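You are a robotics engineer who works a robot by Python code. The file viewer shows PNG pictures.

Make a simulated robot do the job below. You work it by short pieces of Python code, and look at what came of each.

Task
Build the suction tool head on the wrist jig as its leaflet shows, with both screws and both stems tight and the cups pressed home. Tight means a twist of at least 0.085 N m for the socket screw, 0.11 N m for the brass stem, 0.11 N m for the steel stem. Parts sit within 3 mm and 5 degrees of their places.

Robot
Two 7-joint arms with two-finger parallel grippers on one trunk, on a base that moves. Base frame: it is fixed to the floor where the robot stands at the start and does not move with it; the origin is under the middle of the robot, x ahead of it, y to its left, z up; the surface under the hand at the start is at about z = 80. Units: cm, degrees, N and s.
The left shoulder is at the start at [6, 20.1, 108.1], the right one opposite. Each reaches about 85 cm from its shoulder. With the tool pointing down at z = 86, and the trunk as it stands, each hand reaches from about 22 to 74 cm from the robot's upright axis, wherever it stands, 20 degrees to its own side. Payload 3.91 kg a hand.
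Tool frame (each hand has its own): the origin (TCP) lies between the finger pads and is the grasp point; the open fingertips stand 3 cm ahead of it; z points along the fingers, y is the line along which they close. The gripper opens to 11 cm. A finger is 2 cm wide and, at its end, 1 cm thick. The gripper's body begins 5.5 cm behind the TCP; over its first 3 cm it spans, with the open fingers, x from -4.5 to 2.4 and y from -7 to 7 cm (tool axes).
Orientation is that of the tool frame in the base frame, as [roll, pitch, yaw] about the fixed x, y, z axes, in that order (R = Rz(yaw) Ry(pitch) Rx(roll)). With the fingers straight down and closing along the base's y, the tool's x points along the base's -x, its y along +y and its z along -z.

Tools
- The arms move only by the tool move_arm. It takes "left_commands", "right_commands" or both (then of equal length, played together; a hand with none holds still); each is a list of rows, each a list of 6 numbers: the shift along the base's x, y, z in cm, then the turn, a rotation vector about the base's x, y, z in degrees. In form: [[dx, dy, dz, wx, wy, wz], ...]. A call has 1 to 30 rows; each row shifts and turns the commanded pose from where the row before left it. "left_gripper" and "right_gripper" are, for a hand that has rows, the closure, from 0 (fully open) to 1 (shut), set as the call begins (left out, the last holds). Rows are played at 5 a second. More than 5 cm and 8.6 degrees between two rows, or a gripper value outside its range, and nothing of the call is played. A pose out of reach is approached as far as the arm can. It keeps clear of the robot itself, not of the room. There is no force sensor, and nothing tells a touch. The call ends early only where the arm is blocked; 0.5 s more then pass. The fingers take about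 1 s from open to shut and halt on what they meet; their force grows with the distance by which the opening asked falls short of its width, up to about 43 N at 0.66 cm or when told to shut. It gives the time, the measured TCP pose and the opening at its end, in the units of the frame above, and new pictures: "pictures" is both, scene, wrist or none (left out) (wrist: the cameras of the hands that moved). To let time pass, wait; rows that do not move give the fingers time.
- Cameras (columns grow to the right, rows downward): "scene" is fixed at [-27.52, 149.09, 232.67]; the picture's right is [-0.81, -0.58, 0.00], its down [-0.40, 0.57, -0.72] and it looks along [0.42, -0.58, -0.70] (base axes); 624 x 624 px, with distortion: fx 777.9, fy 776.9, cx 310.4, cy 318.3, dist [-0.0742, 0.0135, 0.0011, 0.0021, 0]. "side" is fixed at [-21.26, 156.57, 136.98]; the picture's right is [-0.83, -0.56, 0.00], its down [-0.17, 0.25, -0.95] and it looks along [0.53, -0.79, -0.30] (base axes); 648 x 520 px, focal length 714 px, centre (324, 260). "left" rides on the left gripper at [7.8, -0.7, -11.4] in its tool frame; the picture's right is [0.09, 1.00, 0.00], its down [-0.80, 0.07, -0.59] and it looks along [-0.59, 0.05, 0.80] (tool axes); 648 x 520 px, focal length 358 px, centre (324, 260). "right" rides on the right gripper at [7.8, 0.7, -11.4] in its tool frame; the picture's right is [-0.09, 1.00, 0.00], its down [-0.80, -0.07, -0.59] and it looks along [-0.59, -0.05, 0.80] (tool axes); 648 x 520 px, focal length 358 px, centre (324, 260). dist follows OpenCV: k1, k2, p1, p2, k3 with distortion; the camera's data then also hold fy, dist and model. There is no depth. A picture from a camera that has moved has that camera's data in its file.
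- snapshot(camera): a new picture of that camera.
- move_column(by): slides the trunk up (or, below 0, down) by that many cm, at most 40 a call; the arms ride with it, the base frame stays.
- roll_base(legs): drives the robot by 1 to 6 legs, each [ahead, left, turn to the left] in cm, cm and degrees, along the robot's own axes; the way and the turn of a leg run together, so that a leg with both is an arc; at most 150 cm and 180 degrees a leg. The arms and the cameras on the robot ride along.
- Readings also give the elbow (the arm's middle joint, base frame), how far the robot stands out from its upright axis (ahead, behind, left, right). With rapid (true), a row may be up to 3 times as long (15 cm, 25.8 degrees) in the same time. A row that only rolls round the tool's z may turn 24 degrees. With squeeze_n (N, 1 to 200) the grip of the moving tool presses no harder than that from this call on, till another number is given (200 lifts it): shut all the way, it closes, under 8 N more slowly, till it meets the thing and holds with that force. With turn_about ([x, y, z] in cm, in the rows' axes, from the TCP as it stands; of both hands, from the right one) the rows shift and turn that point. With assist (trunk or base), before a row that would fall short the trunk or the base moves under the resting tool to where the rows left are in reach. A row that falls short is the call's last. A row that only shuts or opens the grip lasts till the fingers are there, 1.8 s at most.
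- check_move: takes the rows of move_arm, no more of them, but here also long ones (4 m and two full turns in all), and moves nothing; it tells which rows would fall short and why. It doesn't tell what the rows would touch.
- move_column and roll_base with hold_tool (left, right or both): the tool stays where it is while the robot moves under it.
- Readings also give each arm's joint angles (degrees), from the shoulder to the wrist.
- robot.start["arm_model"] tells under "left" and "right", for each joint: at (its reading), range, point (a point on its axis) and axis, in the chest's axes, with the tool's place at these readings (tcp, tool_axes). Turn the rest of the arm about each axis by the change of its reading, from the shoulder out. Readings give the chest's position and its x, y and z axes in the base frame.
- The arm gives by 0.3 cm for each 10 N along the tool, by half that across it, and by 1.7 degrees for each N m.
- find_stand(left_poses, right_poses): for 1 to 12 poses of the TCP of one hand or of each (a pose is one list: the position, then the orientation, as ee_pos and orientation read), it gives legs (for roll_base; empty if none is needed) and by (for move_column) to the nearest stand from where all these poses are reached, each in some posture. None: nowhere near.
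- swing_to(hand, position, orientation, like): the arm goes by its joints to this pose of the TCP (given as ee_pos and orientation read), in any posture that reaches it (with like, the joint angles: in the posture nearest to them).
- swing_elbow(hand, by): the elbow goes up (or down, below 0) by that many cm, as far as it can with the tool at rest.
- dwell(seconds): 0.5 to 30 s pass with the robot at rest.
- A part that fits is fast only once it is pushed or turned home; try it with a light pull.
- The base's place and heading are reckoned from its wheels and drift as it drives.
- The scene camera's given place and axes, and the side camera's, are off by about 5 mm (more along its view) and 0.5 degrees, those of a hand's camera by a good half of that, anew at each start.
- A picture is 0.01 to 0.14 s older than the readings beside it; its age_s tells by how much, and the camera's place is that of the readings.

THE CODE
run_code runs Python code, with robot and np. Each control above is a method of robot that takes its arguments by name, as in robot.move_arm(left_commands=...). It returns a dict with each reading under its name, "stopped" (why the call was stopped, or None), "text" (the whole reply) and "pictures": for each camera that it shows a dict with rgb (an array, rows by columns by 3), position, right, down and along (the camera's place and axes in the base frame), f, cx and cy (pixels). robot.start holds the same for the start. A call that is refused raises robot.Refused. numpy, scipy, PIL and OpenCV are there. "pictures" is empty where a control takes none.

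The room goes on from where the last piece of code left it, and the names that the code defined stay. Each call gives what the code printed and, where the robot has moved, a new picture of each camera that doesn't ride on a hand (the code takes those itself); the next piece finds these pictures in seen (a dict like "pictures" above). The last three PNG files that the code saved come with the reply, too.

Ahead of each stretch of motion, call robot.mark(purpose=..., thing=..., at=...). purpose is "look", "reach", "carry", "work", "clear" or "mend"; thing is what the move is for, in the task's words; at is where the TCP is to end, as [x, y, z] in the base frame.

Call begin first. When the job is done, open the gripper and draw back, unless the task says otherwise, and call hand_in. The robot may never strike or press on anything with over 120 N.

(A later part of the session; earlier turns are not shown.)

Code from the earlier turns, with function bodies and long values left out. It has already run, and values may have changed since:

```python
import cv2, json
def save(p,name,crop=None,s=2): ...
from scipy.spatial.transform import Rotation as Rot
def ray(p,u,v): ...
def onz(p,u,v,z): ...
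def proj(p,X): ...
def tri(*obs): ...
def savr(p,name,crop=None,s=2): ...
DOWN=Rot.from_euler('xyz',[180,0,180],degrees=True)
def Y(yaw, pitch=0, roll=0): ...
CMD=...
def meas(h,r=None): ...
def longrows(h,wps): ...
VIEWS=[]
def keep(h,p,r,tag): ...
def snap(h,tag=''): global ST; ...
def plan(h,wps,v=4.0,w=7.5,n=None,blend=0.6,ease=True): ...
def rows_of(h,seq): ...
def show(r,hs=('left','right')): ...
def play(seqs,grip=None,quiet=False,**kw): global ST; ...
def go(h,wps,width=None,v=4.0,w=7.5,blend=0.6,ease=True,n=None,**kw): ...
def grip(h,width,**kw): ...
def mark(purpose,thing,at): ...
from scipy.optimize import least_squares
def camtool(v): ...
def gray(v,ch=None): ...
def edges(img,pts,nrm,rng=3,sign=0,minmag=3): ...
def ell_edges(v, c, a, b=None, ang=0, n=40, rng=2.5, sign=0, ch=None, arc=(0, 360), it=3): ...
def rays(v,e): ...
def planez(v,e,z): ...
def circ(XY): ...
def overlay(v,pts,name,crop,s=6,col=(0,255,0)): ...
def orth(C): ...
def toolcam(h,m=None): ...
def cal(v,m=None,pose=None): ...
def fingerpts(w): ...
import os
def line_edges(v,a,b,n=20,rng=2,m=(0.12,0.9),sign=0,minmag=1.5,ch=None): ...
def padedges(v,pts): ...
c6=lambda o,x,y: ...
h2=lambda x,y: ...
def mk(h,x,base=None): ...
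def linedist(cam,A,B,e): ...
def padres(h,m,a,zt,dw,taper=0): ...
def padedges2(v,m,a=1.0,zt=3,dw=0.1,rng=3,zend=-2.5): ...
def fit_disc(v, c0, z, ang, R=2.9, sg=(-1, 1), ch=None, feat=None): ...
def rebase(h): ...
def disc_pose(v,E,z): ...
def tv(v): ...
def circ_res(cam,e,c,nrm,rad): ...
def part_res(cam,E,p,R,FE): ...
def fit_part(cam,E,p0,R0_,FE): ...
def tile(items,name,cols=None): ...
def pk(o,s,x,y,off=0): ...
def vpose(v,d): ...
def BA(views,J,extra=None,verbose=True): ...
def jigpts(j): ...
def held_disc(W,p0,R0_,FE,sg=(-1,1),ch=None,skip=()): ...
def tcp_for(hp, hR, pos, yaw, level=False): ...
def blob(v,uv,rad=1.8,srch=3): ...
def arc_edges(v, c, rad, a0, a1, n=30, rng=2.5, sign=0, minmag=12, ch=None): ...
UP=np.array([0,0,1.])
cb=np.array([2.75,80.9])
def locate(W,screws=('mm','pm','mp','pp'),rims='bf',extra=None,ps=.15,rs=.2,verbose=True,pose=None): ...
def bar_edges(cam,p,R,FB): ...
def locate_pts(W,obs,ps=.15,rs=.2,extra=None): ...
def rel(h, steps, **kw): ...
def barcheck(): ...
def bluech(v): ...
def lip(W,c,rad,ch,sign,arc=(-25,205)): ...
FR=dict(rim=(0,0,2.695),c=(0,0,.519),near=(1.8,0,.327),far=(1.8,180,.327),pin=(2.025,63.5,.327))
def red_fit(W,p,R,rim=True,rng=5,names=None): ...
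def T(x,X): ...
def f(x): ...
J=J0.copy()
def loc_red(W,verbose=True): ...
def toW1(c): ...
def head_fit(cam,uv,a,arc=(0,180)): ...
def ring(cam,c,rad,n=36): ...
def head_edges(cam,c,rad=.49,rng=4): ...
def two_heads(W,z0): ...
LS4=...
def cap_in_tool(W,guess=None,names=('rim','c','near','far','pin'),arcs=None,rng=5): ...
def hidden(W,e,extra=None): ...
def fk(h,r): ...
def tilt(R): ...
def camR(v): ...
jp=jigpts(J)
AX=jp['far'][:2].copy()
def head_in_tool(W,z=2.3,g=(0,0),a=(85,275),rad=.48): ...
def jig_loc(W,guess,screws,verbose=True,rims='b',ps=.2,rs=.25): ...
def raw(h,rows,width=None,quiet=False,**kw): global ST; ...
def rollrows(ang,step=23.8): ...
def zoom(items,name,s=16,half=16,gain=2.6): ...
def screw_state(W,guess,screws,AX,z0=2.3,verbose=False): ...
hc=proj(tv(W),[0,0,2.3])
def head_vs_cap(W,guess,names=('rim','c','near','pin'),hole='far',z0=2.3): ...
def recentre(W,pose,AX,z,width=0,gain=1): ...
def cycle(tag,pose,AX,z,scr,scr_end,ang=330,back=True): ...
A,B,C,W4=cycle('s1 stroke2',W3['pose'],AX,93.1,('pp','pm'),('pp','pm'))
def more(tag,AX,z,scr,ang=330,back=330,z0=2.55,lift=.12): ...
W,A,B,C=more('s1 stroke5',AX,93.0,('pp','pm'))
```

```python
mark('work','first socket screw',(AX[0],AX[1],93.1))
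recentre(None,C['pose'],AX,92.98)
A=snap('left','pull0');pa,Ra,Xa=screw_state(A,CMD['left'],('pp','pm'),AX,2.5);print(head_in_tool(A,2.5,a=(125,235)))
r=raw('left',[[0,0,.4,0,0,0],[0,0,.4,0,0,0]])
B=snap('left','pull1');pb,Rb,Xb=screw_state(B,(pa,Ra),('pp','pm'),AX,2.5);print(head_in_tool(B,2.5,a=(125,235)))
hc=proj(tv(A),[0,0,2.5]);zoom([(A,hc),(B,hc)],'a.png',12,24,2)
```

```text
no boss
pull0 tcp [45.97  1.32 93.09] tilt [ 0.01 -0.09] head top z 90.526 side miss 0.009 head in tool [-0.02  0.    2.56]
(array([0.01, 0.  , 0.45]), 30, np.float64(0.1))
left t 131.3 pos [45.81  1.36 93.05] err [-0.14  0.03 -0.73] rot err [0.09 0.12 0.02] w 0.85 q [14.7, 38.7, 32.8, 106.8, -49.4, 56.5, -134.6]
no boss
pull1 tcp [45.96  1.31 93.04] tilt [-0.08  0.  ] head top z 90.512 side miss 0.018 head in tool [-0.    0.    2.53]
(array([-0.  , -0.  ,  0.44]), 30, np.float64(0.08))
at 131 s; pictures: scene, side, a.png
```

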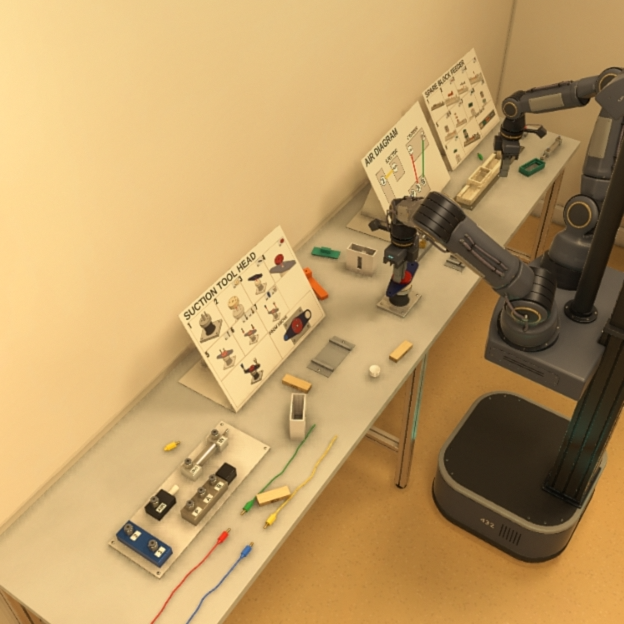

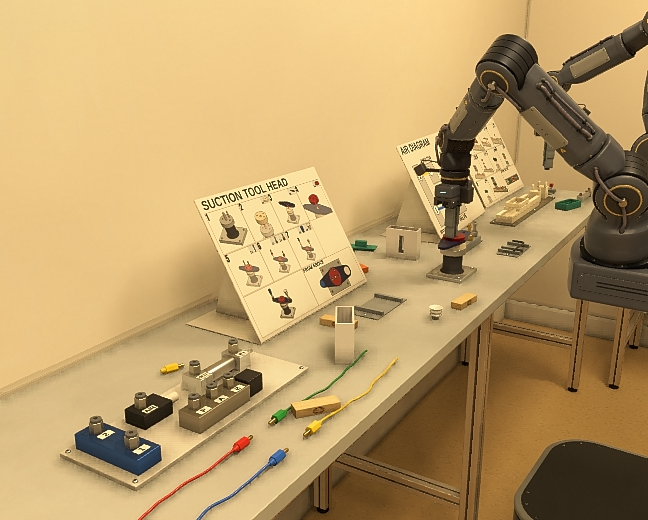

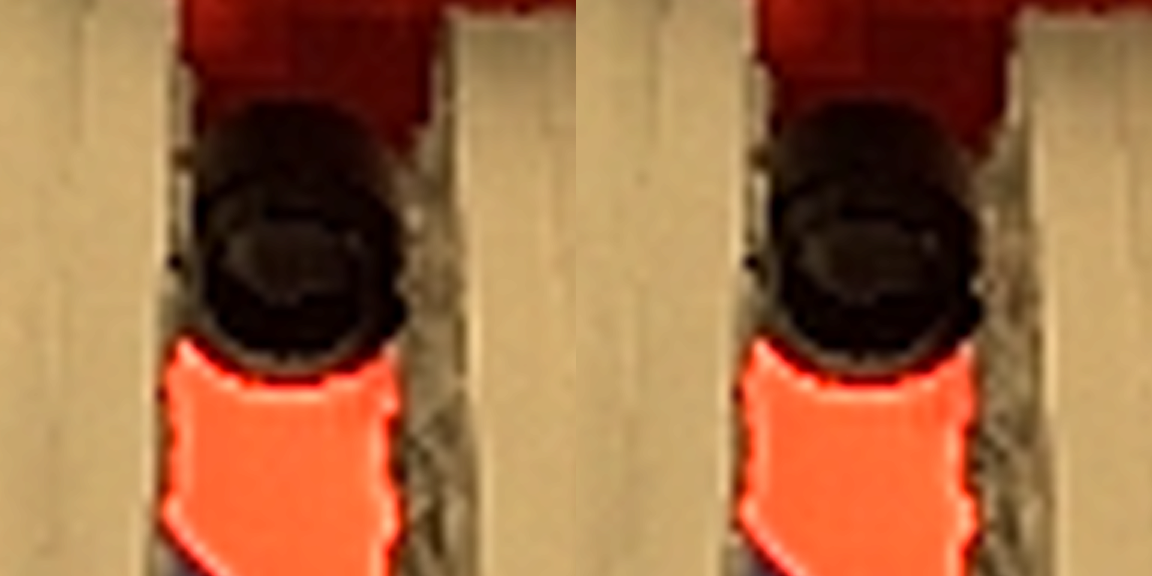

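```python
mark('clear','first socket screw',(46.5,-1,96))
r=grip('left',2.6,quiet=True)
CMD['left']=(CMD['left'][0],CMD['left'][1])
S2=np.array([51.48,-20.0,83.92])
mark('reach','second socket screw',S2+[0,0,2.35])
c0=CMD['left'][0]
r=go('left',[(c0+[0,-.3,2.6],Y(183)),((50,-15,95),Y(250)),(S2+[0,0,5.2],Y(271.5))],w=8.2)
LT=snap('left','screw2 pre');save(LT,'a.png',(220,0,440,290),4)
```

```text
left t 135.7 pos [ 51.51 -19.97  89.2 ] err [0.03 0.03 0.08] rot err [ 0.09  0.3  -0.1 ] w 2.64 q [-22.2, 62.8, 13.2, 76.3, -34.9, 57.7, -35.7]
at 136 s; pictures: scene, side, a.png
```

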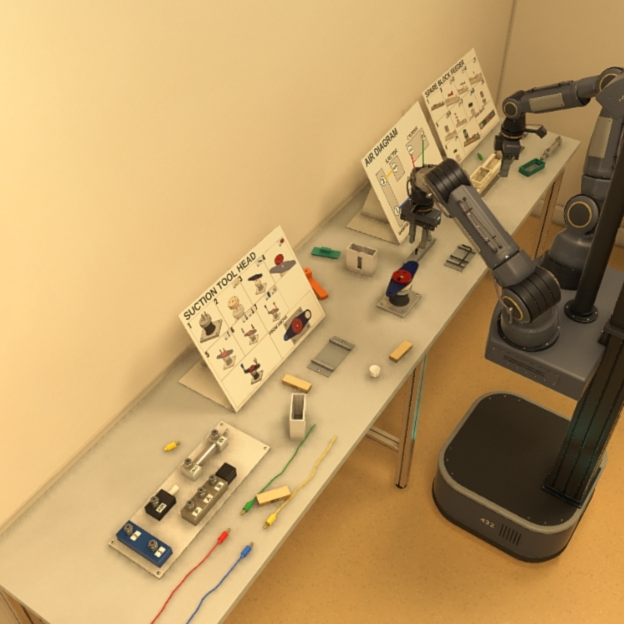

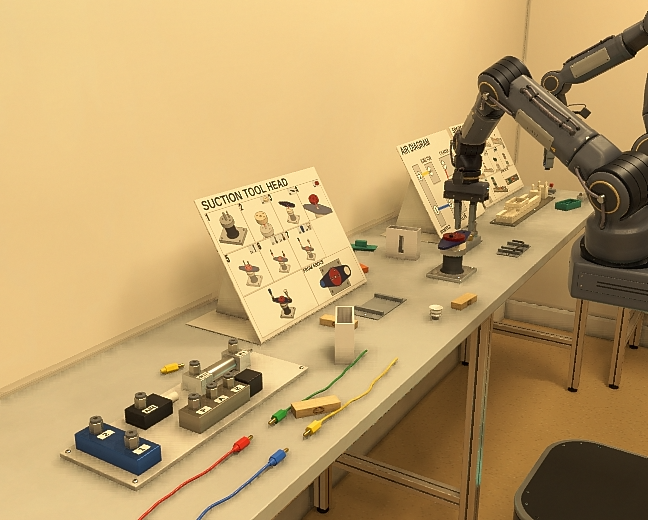

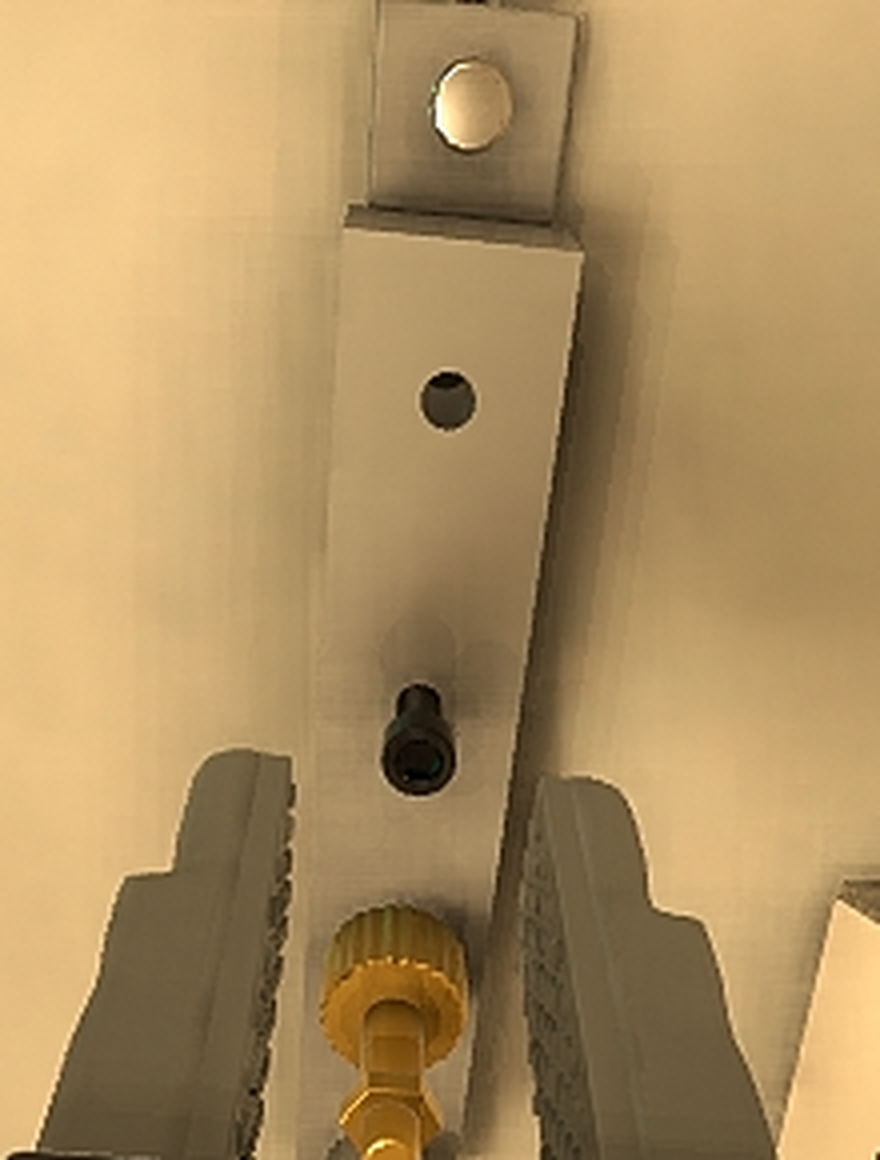

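```python
o=(220,0)
RK=dict(hole1=np.array([51.37,-16.0,82.21]),rackA=np.array([51.26,-13.05,80.62]))
lt=cal(LT);e=ell_edges(LT,pk(o,4,448,400),7,sign=1);h1=np.array(cv2.fitEllipse(e.astype(np.float32))[0])
hh,n,sd=head_in_tool(LT,5.3,a=(100,260));print(hh,n,sd);huv=proj(tv(LT),[hh[0],hh[1],5.3])
print(planez(lt,[h1],82.21),planez(lt,[pk(o,4,472,105)],80.62),planez(lt,[huv],83.9))
p,R=locate_pts(LT,[(RK['hole1'],h1,.4),(RK['rackA'],pk(o,4,472,105),.6),(np.array([51.47,-20.0,83.9]),huv,1.)],ps=.15,rs=.15)
X=planez(cal(LT,None,(p,R)),[huv],83.9)[0];print(p,tilt(R),X)
CMD['left']=(p,R)
r=go('left',[(X+[0,0,3.8],Y(271.5)),(X+[0,0,2.35],Y(271.5))],v=1.6,blend=.45)
LT2=snap('left','screw2 open');hh,n,sd=head_in_tool(LT2,2.35,a=(100,260));print(hh,n,sd)
g=cal(LT2,None,CMD['left']);e=ell_edges(LT2,proj(g,RK['hole1']),8,sign=1,rng=5);h1=np.array(cv2.fitEllipse(e.astype(np.float32))[0])
uvA=proj(g,RK['rackA']);print(uvA)
huv=proj(tv(LT2),[hh[0],hh[1],2.35])
p,R=locate_pts(LT2,[(RK['hole1'],h1,.3),(X,huv,.3)],ps=.25,rs=.15);print('head in tool',R.inv().apply(X-p),tilt(R))
save(LT2,'a.png',(270,20,400,250),4)
```

```text
[-0.08  0.14  0.48] 30 0.07
[[ 51.51 -16.    82.21]] [[ 51.44 -13.03  80.62]] [[ 51.62 -20.04  83.9 ]]
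d [-0.142, -0.016, -0.082, -0.017, 0.036, 0.045] res [ 0.5 -0.1 -0.9  0.2 -0.  -0.3]
[ 51.37 -19.99  89.12] [-0.34  0.08] [ 51.47 -20.02  83.9 ]
left t 137.0 pos [ 51.54 -20.03  86.33] err [ 0.07 -0.01  0.08] rot err [-0.09 -0.3  -0.2 ] w 2.64 q [-21.9, 65.6, 11.9, 76.4, -36.2, 54.2, -35.1]
[ 0.03 -0.11  0.48] 30 0.12
[335.72  28.77]
d [0.027, 0.028, -0.003, -0.001, 0.009, 0.024] res [-0.2 -0.   0.2  0. ]
head in tool [-0.01 -0.11  2.43] [ 0.29 -0.09]
at 137 s; pictures: scene, side, a.png
```

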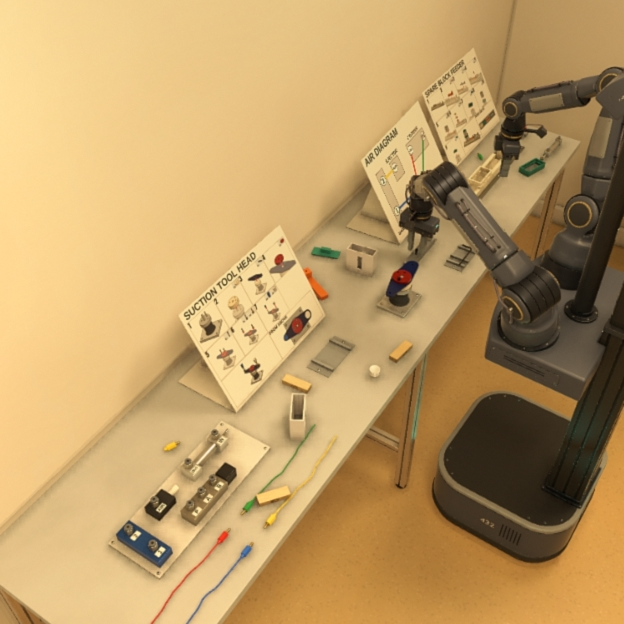

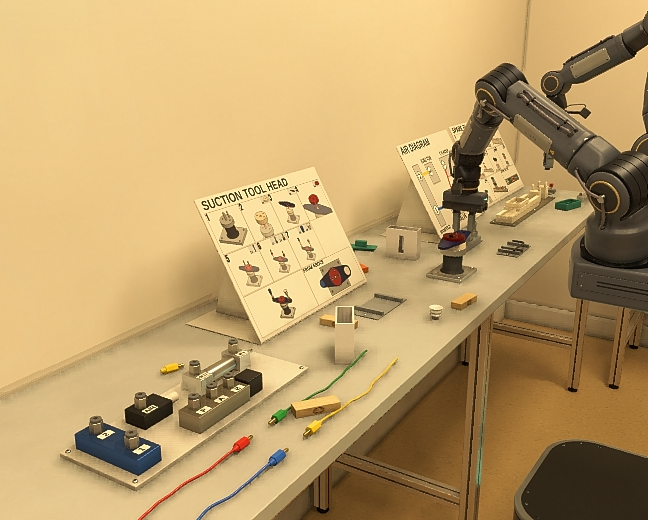

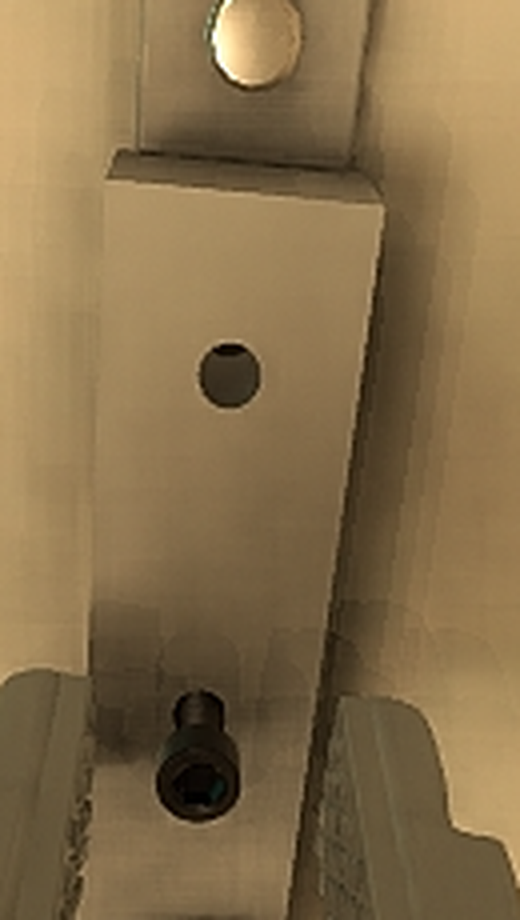

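```python
CMD['left']=(p,R);d=R.apply([0,-.1,.1])
r=raw('left',[[*d,0,0,0]],width=0)
LT3=snap('left','screw2 held');print(head_in_tool(LT3,2.33,a=(125,235)))
AX2=jp['near'][:2].copy()
if .7<r['left_width']<1.05:
    mark('carry','second socket screw',(AX2[0],AX2[1],93))
    c0=CMD['left'][0]
    r=go('left',[(c0+[0,0,3.2],Y(271.5))],v=1.5,blend=.35,quiet=True)
    LT4=snap('left','screw2 lifted')
    r=go('left',[(c0+[-1,3,10.5],Y(350)),((48,-8,98),Y(70)),((AX2[0],AX2[1],96.9),Y(148))],w=8.4,blend=.5)
LT5=snap('left','screw2 hover');tile([(LT4,(280,130,370,245),6),(LT5,(210,60,440,260),3.6)],'a.png')
```

```text
left t 137.7 pos [ 51.35 -20.08  86.24] err [-0.12 -0.08  0.01] rot err [ 0.1  -0.01 -0.12] w 0.89 q [-22.0, 65.6, 11.9, 76.7, -36.2, 54.0, -34.9]
(array([-0.01,  0.01,  0.47]), 30, np.float64(0.13))
left t 146.1 pos [45.98 -2.45 96.91] err [-0.07 -0.18  0.01] rot err [ 0.24  0.2  -0.  ] w 0.88 q [-50.0, 41.9, -46.0, 103.1, 11.6, 49.8, 151.7]
at 146 s; pictures: scene, side, a.png
```

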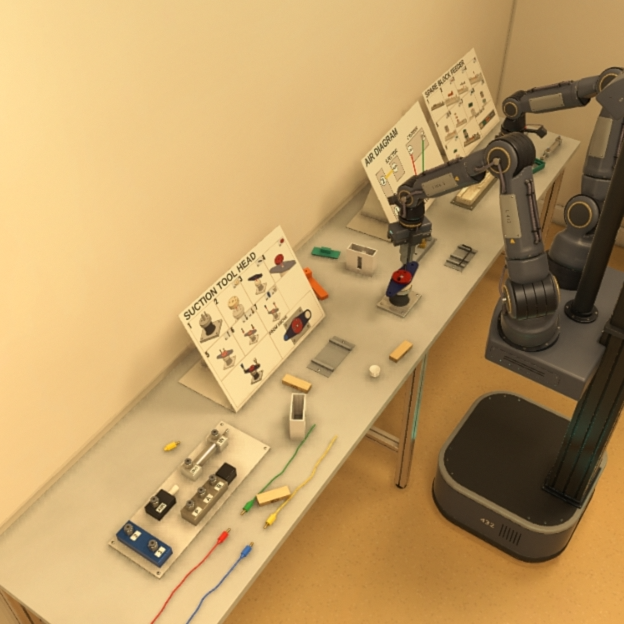

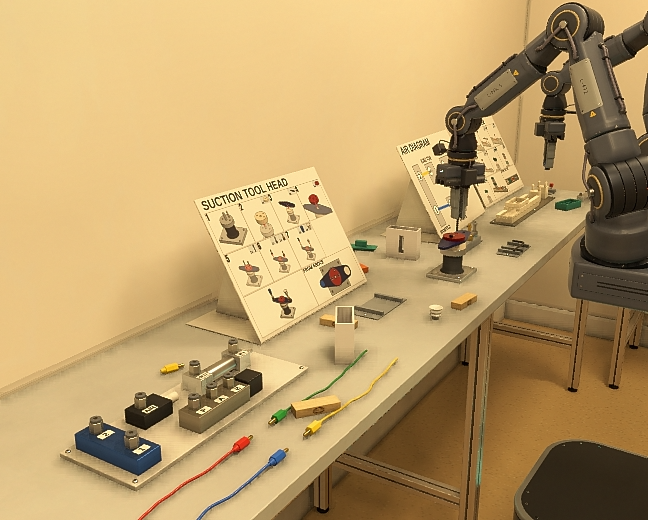

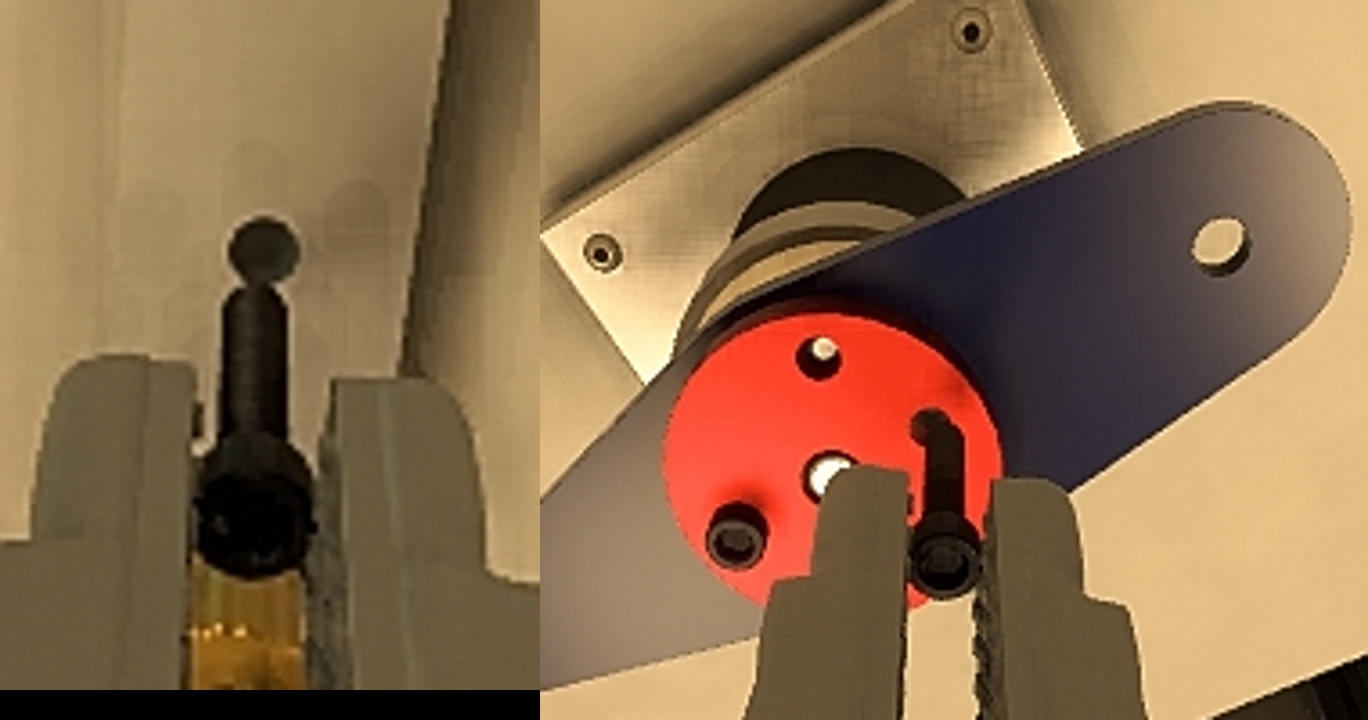

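```python
def loc_cap(W,guess,screws,names=('rim','pin','near','c'),skip=None,verbose=True):
    pose=locate(W,screws,rims='b',ps=.2,rs=.2,pose=guess,verbose=False);jp=jigpts(J);B={k:W['J'][k] for k in screws}
    x=np.r_[pose[0]-W['tcp'],(pose[1]*W['R'].inv()).as_rotvec(degrees=True),J[0],J[1],272.5]
    for it in range(3):
        cam=cal(W,None,vpose(W,x[:6]));cp=np.r_[x[6:8],89.85];cR=Rot.from_euler('z',x[8],degrees=True);E={}
        for n in names:
            rr,a,rad=FR[n];cc=cp+cR.apply([rr*np.cos(np.radians(a)),rr*np.sin(np.radians(a)),0])
            e=arc_edges(cam,cc,rad,0,355,n=72 if n=='rim' else 30,rng=3 if it==0 else 1.2,sign=-1 if n=='rim' else 1,minmag=8,ch=(1,-1,0));E[n]=e[~hidden(W,e)] if len(e) else e
        eb=arc_edges(cam,np.array([J[0],J[1],cb[1]]),cb[0],-50,50,sign=1,rng=1.5)
        def f(x):
            c=cal(W,None,vpose(W,x[:6]));o=[(proj(c,jp[k])-B[k])/.25 for k in B]
            o.append(part_res(c,E,np.r_[x[6:8],89.85],Rot.from_euler('z',x[8],degrees=True),FR)/1.0)
            if len(eb):o.append(circ_res(c,eb,np.array([J[0],J[1],cb[1]]),UP,cb[0])/.8)
            o+=[x[:6]/np.array([.2]*3+[.15]*3),(x[6:8]-J[:2])/.03];return np.concatenate(o)
        s=least_squares(f,x,loss='soft_l1',f_scale=1);x=s.x
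    W['pose']=vpose(W,x[:6]);cp=np.r_[x[6:8],89.85];cR=Rot.from_euler('z',x[8],degrees=True)
    if verbose:print('tcp',W['pose'][0].round(3).tolist(),'tilt',tilt(W['pose'][1]),'cap',x[6:].round(3).tolist(),{k:len(e) for k,e in E.items()})
    return W['pose'],cp,cR
def tip_in_tool(W,z,rad=.29,g=(0,0),a=(-70,70),ch=None,sign=1):
    ct=tv(W);e=arc_edges(ct,np.array([g[0],g[1],z]),rad,*a,n=16,rng=3,sign=sign,minmag=5,ch=ch)
    s=least_squares(lambda x:circ_res(ct,e,np.array([x[0],x[1],z]),UP,rad),list(g),loss='soft_l1',f_scale=.3);return s.x.round(3),np.std(s.fun).round(2),len(e)
print('tip',tip_in_tool(LT4,6.13),'screw1 was',tip_in_tool(LS4,6.05),head_in_tool(LT5,2.33,a=(125,235)))
LT5['held']=[(0,0,2.25,2.95,.52),(0,0,2.9,6.3,.32)]
(p,R),cp,cR=loc_cap(LT5,CMD['left'],('pp','pm'))
HN=cp+cR.apply([1.8,0,0]);print('hole',HN,'flange hole',AX2,'in tool',R.inv().apply(HN-p))
```

```text
tip (array([-0.  ,  0.01]), np.float64(0.18), 14) screw1 was (array([ 0.05, -0.01]), np.float64(0.08), 16) (array([-0.03,  0.01,  0.46]), 30, np.float64(0.14))
tcp [46.187, -2.565, 96.86] tilt [-0.23  0.26] cap [45.987, -0.466, 273.08] {'rim': 45, 'pin': 30, 'near': 14, 'c': 1}
hole [46.08 -2.26 89.85] flange hole [46.05 -2.27] in tool [-0.21 -0.19  7.01]
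at 146 s; pictures: none, as the robot has not moved
```

```python
TIP=np.array([-.01,.01,6.13]);AIM=np.array([46.07,-2.265,89.85])
CMD['left']=(p,R);R_=Y(148)
mark('work','second socket screw',(AX2[0],AX2[1],93))
r=go('left',[(AIM+[0,0,.3]-R_.apply(TIP),R_)],v=.5,blend=.3)
LT6=snap('left','screw2 mouth');LT6['held']=LT5['held']
(p,R),cp,cR=loc_cap(LT6,CMD['left'],('pp','pm'),names=('rim','pin'))
HN=cp+cR.apply([1.8,0,0]);print('hole in tool',R.inv().apply(HN-p),'tip world',p+R.apply(TIP))
save(LT6,'a.png',(290,140,370,235),7)
```

```text
left t 146.9 pos [46.03 -2.11 96.3 ] err [-0.05  0.15  0.02] rot err [-0.11 -0.17 -0.2 ] w 0.88 q [-49.1, 41.9, -45.6, 103.9, 12.0, 48.4, 150.7]
tcp [46.1, -2.24, 96.276] tilt [ 0.09 -0.1 ] cap [45.98, -0.468, 272.909] {'rim': 46, 'pin': 30}
hole in tool [-0.02  0.03  6.43] tip world [46.1  -2.25 90.15]
at 147 s; pictures: scene, side, a.png
```

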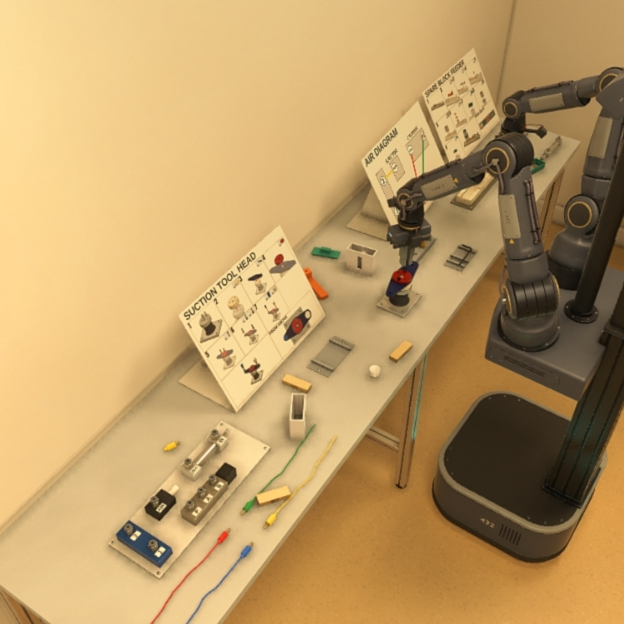

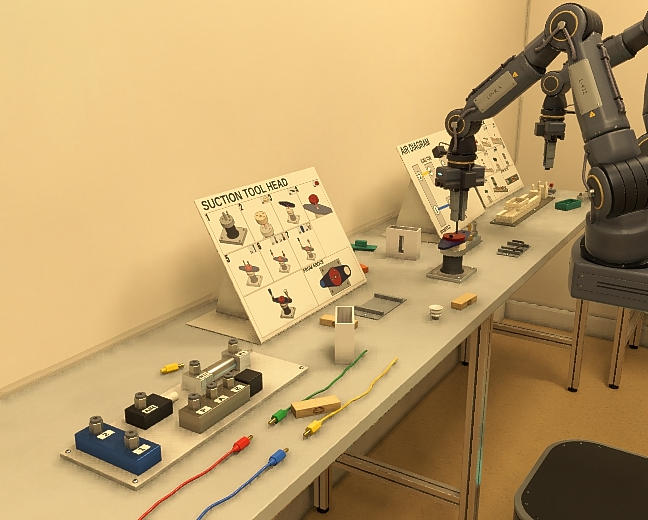

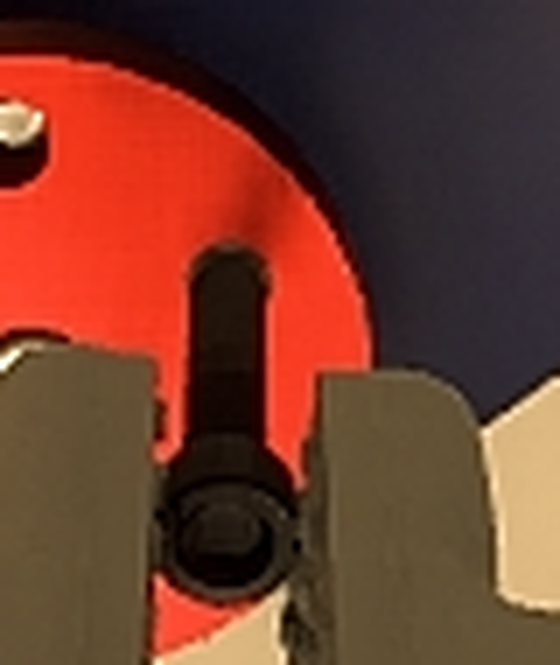

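```python
z0=p[2]
r=rel('left',[(-.03,-.015,-1.4)],v=.5,blend=.3)
LT7=snap('left','screw2 in');LT7['held']=LT5['held']
(p,R),cp,cR=loc_cap(LT7,CMD['left'],('pp','pm'),names=('rim','pin'));print(head_in_tool(LT7,2.33,a=(125,235)))
if p[2]<z0-1.25:
    CMD['left']=(p,CMD['left'][1]);z0=p[2]
    r=go('left',[((AX2[0]+.01,AX2[1],93.03),CMD['left'][1])],v=.5,blend=.3)
    LT8=snap('left','screw2 at thread');LT8['held']=LT5['held']
    (p,R),cp,cR=loc_cap(LT8,CMD['left'],('pp','pm'),names=('rim','pin'));print(head_in_tool(LT8,2.33,a=(125,235)),'axis in tool',R.inv().apply(np.r_[AX2,90.75]-p))
    hc=proj(tv(LT8),[0,0,2.33]);zoom([(LT6,hc),(LT8,hc)],'a.png',10,30,1.8)
```

```text
left t 148.2 pos [45.95 -2.13 94.94] err [-0.1   0.15  0.06] rot err [-0.11 -0.17 -0.1 ] w 0.88 q [-47.9, 43.3, -44.7, 104.6, 12.9, 46.2, 150.1]
tcp [46.037, -2.196, 94.919] tilt [ 0.07 -0.06] cap [45.977, -0.456, 272.906] {'rim': 45, 'pin': 30}
(array([-0.03,  0.01,  0.46]), 30, np.float64(0.13))
left t 149.5 pos [45.96 -2.19 93.06] err [-0.1   0.08  0.03] rot err [-0.11 -0.17 -0.2 ] w 0.88 q [-46.3, 45.2, -43.4, 105.3, 14.1, 43.4, 149.1]
tcp [46.016, -2.236, 93.145] tilt [ 0.08 -0.07] cap [45.983, -0.461, 272.907] {'rim': 36, 'pin': 21}
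(array([0.02, 0.01, 0.46]), 30, np.float64(0.1)) axis in tool [0.04 0.01 2.4 ]
at 150 s; pictures: scene, side, a.png
```

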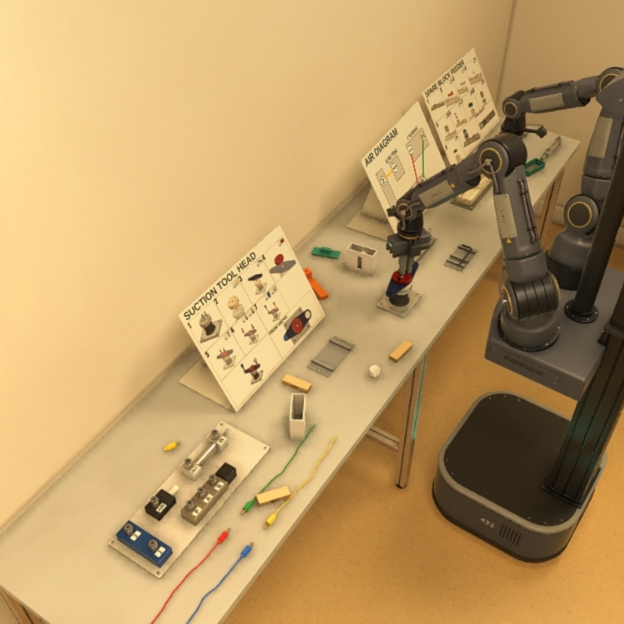

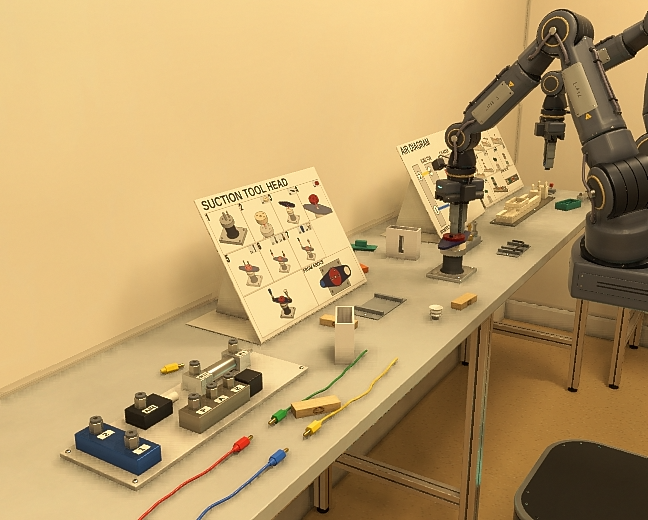

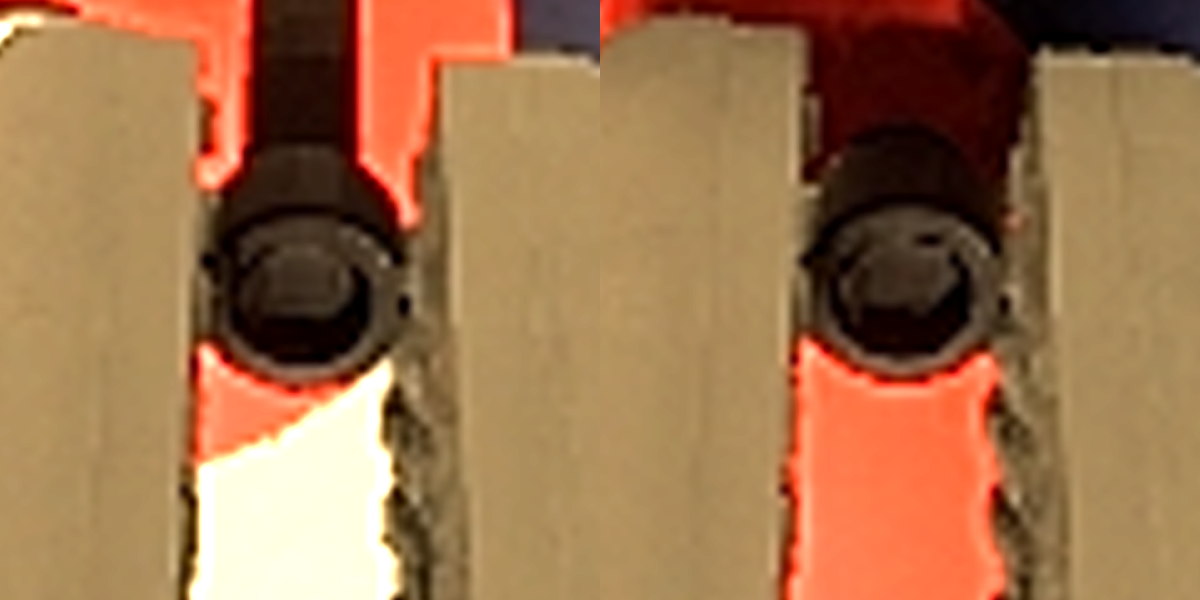

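```python
def screw_state(W,guess,screws,AX,z0=2.4,verbose=False):
    W['held']=[(0,0,z0-.05,z0+.9,.62)]
    (p,R),cp,cR=loc_cap(W,guess,screws,names=('rim','pin'),verbose=False);h,n,sd=head_in_tool(W,z0)
    c=cal(W,None,(p,R));X=p+R.apply([h[0],h[1],z0]);d=X-c['position']
    t=((AX-c['position'][:2])@d[:2])/(d[:2]@d[:2]);Xa=c['position']+t*d
    print(W['tag'],'tcp',p.round(2),'tilt',tilt(R),'head top z',Xa[2].round(3),'side miss',np.linalg.norm(Xa[:2]-AX).round(3),'head in tool',R.inv().apply(Xa-p).round(2))
    return p,R,Xa
r=raw('left',[[0,0,-.07,0,0,-6]]+rollrows(-339))
B=snap('left','s2 stroke1 end');r=grip('left',1.8,quiet=True);C=snap('left','s2 stroke1 open')
screw_state(C,CMD['left'],('pp','pm'),AX2)
W,A,B,C=more('s2 stroke2',AX2,93.08,('pp','pm'),ang=345,back=345,z0=2.45)
```

```text
left t 153.2 pos [45.86 -2.07 93.  ] err [-0.2   0.2   0.04] rot err [-0.15 -0.48  0.1 ] w 0.88 q [12.3, 42.6, 36.5, 105.5, -52.8, 58.6, -142.1]
s2 stroke1 open tcp [46.03 -2.26 92.98] tilt [ 0.22 -0.15] head top z 90.705 side miss 0.001 head in tool [0.01 0.   2.27]
s2 stroke2 back tcp [46.02 -2.28 92.99] tilt [ 0.08 -0.22] head top z 90.748 side miss 0.001 head in tool [ 0.01 -0.02  2.25]
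left t 161.8 pos [45.87 -2.09 93.04] err [-0.18  0.18 -0.04] rot err [ 0.01 -0.22  0.02] w 0.84 q [12.3, 42.7, 36.5, 105.4, -52.7, 58.9, -142.4]
s2 stroke2 end tcp [45.99 -2.24 93.01] tilt [ 0.1  -0.03] head top z 90.72 side miss 0.0 head in tool [0.06 0.02 2.29]
  yaw 163.2 cmd 163.08
s2 stroke2 end open tcp [46.07 -2.17 93.08] tilt [ 0.06 -0.02] head top z 90.639 side miss 0.008 head in tool [0.   0.09 2.45]
  yaw 163.07 cmd 163.08
at 163 s; pictures: scene, side, a.png
```

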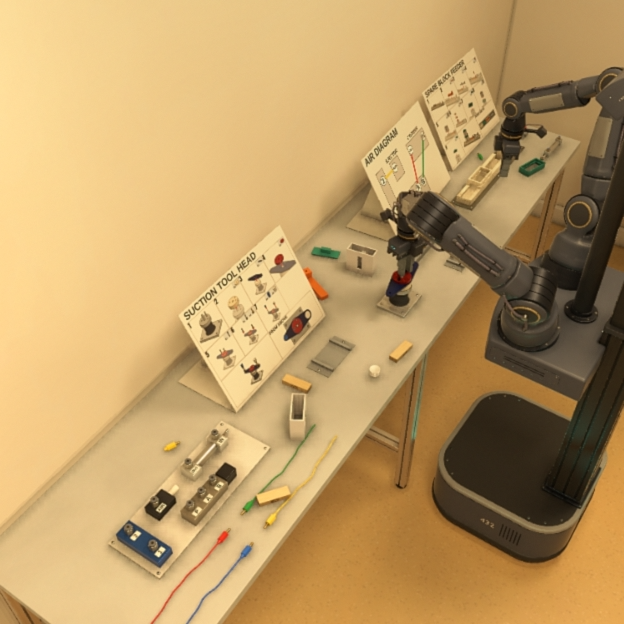

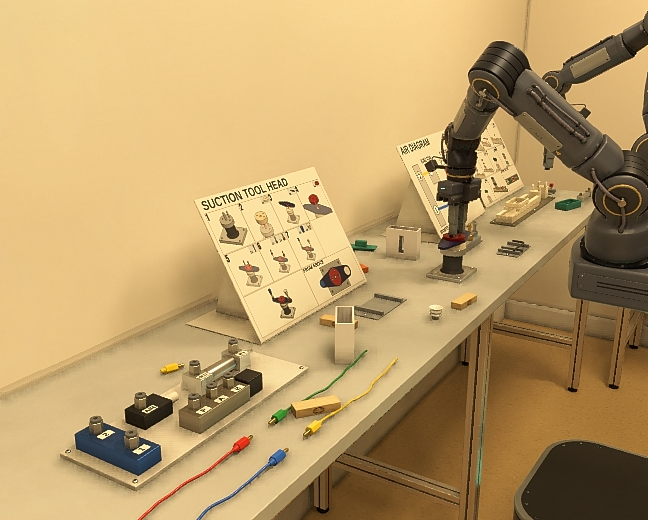

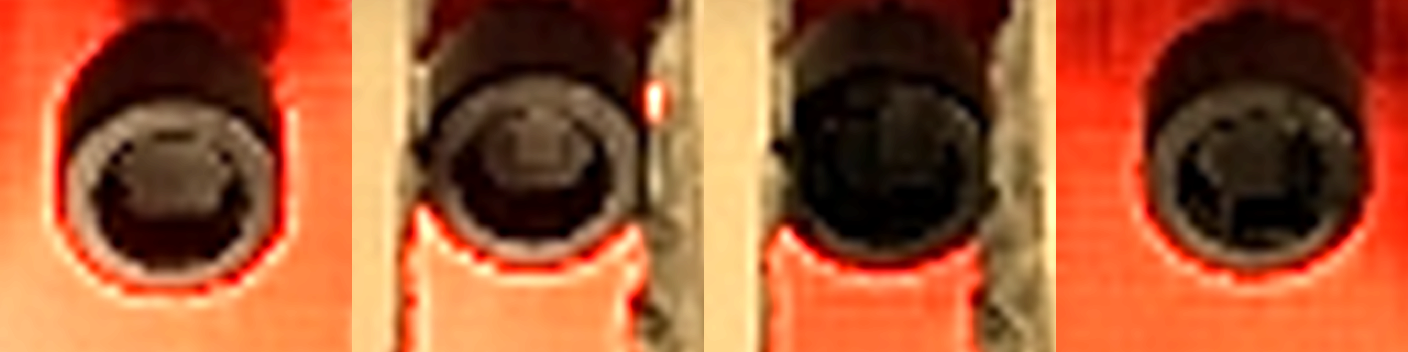

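```python
W,A,B,C=more('s2 stroke3',AX2,93.06,('pp','pm'),ang=345,back=345,z0=2.5);os.rename('a.png','b.png')
r=raw('left',[[0,0,.12,0,0,8]]+rollrows(337),quiet=True);W=snap('left','s2 stroke4 back');screw_state(W,CMD['left'],('pp','pm'),AX2,2.55)
recentre(None,W['pose'],AX2,92.98);A=snap('left','s2 stroke4 grip')
r=raw('left',rollrows(-330));B=snap('left','s2 stroke4 end');screw_state(B,CMD['left'],('pp','pm'),AX2,2.55)
hc=proj(tv(W),[0,0,2.55]);zoom([(W,hc),(A,hc),(B,hc)],'a.png',13,16,3.5)
```

```text
s2 stroke3 back tcp [46.   -2.21 93.15] tilt [0.36 0.03] head top z 90.639 side miss 0.007 head in tool [0.06 0.04 2.51]
left t 171.1 pos [45.98 -2.14 93.  ] err [-0.07  0.13 -0.06] rot err [-0.13  0.29 -0.27] w 0.82 q [13.0, 43.4, 37.5, 105.0, -53.2, 59.6, -142.4]
s2 stroke3 end tcp [46.08 -2.28 92.97] tilt [-0.22 -0.03] head top z 90.578 side miss 0.006 head in tool [-0.03  0.01  2.39]
  yaw 163.26 cmd 163.17
s2 stroke3 end open tcp [46.14 -2.26 93.08] tilt [-0.33 -0.04] head top z 90.527 side miss 0.003 head in tool [-0.07  0.03  2.55]
  yaw 163.4 cmd 163.17
s2 stroke4 back tcp [46.01 -2.37 93.29] tilt [-0.13  0.1 ] head top z 90.535 side miss 0.034 head in tool [-0.01 -0.07  2.75]
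left t 180.7 pos [45.89 -2.15 92.97] err [-0.16  0.12 -0.01] rot err [-0.01 -0.18  0.04] w 0.85 q [11.3, 42.4, 35.0, 105.3, -51.7, 58.2, -127.9]
s2 stroke4 end tcp [46.04 -2.26 92.94] tilt [0.02 0.03] head top z 90.46 side miss 0.0 head in tool [0.01 0.01 2.48]
at 181 s; pictures: scene, side, b.png, a.png
```

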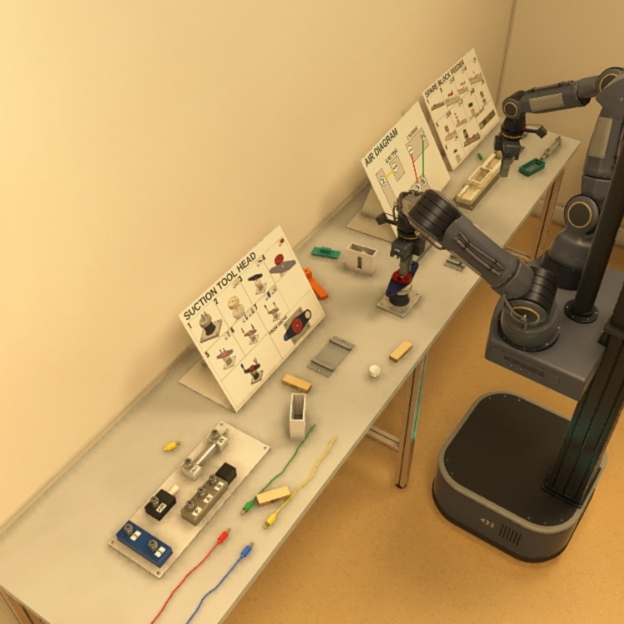

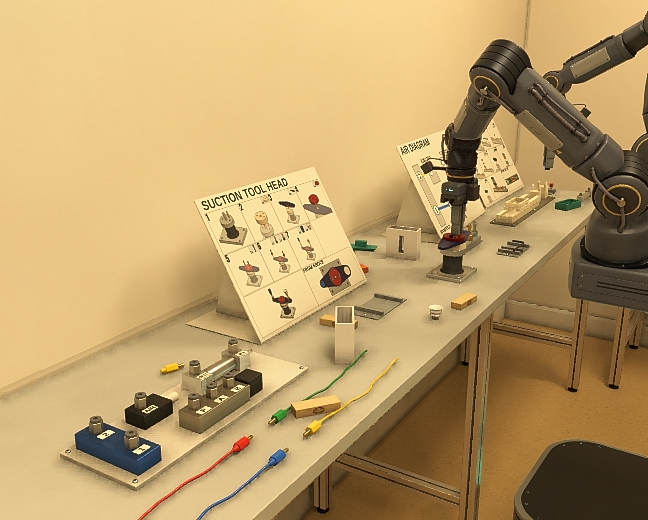

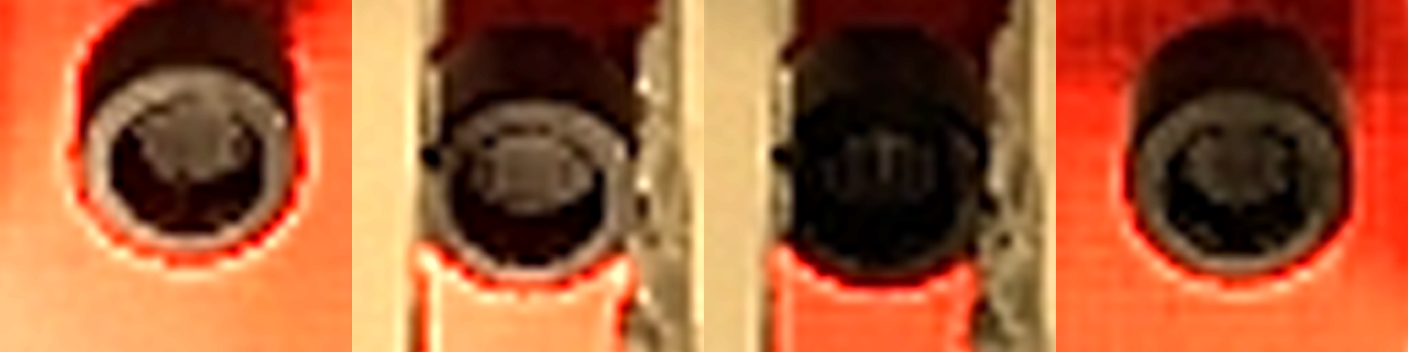

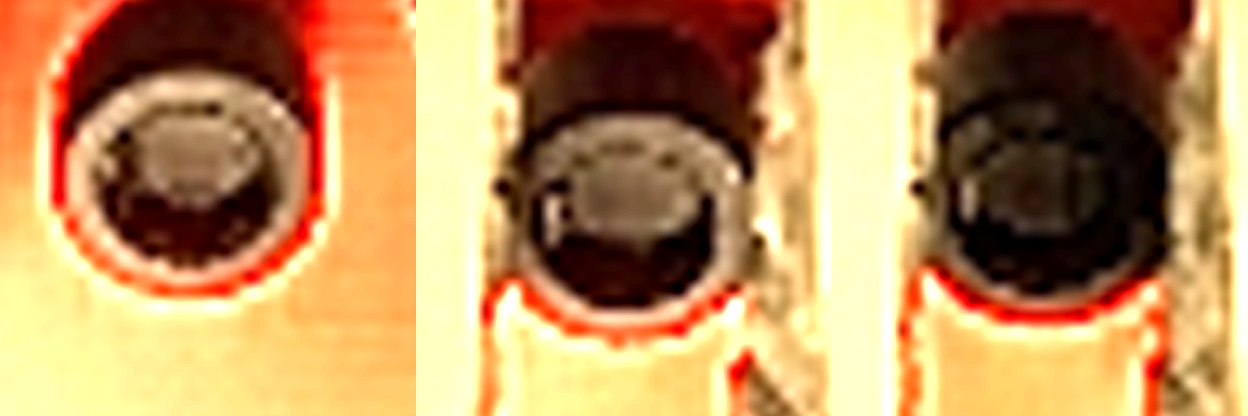

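```python
def snapavg(h,tag,n=6):
    W=snap(h,tag);a=[W['rgb'].astype(float)]+[robot.snapshot(camera=h)['pictures'][h]['rgb'].astype(float) for i in range(n-1)]
    W['avg']=np.mean(a,0);return W
def hexangle(W,z=2.5):
    h,n,sd=head_in_tool(W,z,a=(125,235) if W['width']<1.2 else (85,275));cam=tv(W);c=np.array([h[0],h[1],z-.04])
    img=W.get('avg',W['rgb'].astype(float))[...,1];uv=proj(cam,c);u0,v0=np.round(uv).astype(int)
    yy,xx=np.mgrid[v0-8:v0+9,u0-9:u0+10];off=np.array([(a,b) for a in(-.375,-.125,.125,.375) for b in(-.375,-.125,.125,.375)])
    pts=(np.stack([xx.ravel(),yy.ravel()],1)[:,None,:]+off[None]).reshape(-1,2)
    top=(planez(cam,pts,c[2])-c)[:,:2];ins=(np.linalg.norm(top,axis=1).reshape(-1,16).mean(1)<.26)&(top[:,0].reshape(-1,16).mean(1)<.1)
    val=img[yy,xx].ravel()[ins];best=[]
    for dep in(.30,.34,.38,.42):
      fl=(planez(cam,pts,c[2]+dep)-c)[:,:2]
      for th in range(0,60,2):
        N=np.array([[np.cos(np.radians(th+60*k)),np.sin(np.radians(th+60*k))] for k in range(6)])
        m=((fl@N.T).max(1)<.255).reshape(-1,16).mean(1)[ins];best.append((np.corrcoef(m,val)[0,1],th,dep))
    b=max(best);wr=min(x[0] for x in best if x[2]==b[2]);return b[1],b[2],round(b[0],2),round(wr,2)
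for w in VIEWS:
    if w['tag'].startswith(('s1 stroke','s2 stroke')) and ('end' in w['tag'] or 'grip' in w['tag']): print(w['tag'],hexangle(w))
B2=snapavg('left','s2 before');print(hexangle(B2))
r=raw('left',[[0,0,0,0,0,-15]]*2)
B3=snapavg('left','s2 after');print(hexangle(B3))
for w in(B2,B3):w['rgb0']=w['rgb'];w['rgb']=np.clip(w['avg'],0,255).astype(np.uint8)
zoom([(B2,hc),(B3,hc)],'a.png',16,16,4)
```

```text
s1 stroke2 grip (52, 0.42, np.float64(0.86), np.float64(0.79))
s1 stroke2 end (6, 0.34, np.float64(0.87), np.float64(0.79))
s1 stroke2 end open (8, 0.34, np.float64(0.92), np.float64(0.83))
s1 stroke3 grip (32, 0.38, np.float64(0.85), np.float64(0.73))
s1 stroke3 end (20, 0.42, np.float64(0.67), np.float64(0.54))
s1 stroke3 end open (30, 0.34, np.float64(0.91), np.float64(0.81))
s1 stroke4 grip (58, 0.42, np.float64(0.93), np.float64(0.87))
s1 stroke4 end (4, 0.38, np.float64(0.91), np.float64(0.8))
s1 stroke4 end open (4, 0.34, np.float64(0.9), np.float64(0.82))
s1 stroke5 grip (32, 0.42, np.float64(0.94), np.float64(0.85))
s1 stroke5 end (40, 0.42, np.float64(0.91), np.float64(0.82))
s1 stroke5 end open (44, 0.34, np.float64(0.92), np.float64(0.87))
s2 stroke1 end (54, 0.42, np.float64(0.17), np.float64(0.14))
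s2 stroke2 grip (50, 0.42, np.float64(0.94), np.float64(0.82))
s2 stroke2 end (46, 0.38, np.float64(0.73), np.float64(0.59))
s2 stroke2 end open (50, 0.34, np.float64(0.61), np.float64(0.57))
s2 stroke3 grip (28, 0.34, np.float64(0.9), np.float64(0.83))
s2 stroke3 end (20, 0.34, np.float64(0.7), np.float64(0.66))
s2 stroke3 end open (44, 0.38, np.float64(0.84), np.float64(0.76))
s2 stroke4 grip (46, 0.42, np.float64(0.82), np.float64(0.75))
s2 stroke4 end (16, 0.38, np.float64(0.6), np.float64(0.55))
(8, 0.38, np.float64(0.59), np.float64(0.55))
left t 181.7 pos [45.91 -2.12 92.96] err [-0.14  0.15 -0.02] rot err [-0.27 -0.04 -0.06] w 0.85 q [14.9, 44.3, 40.1, 105.1, -54.9, 60.8, -156.2]
(10, 0.34, np.float64(0.75), np.float64(0.71))
at 182 s; pictures: scene, side, a.png
```

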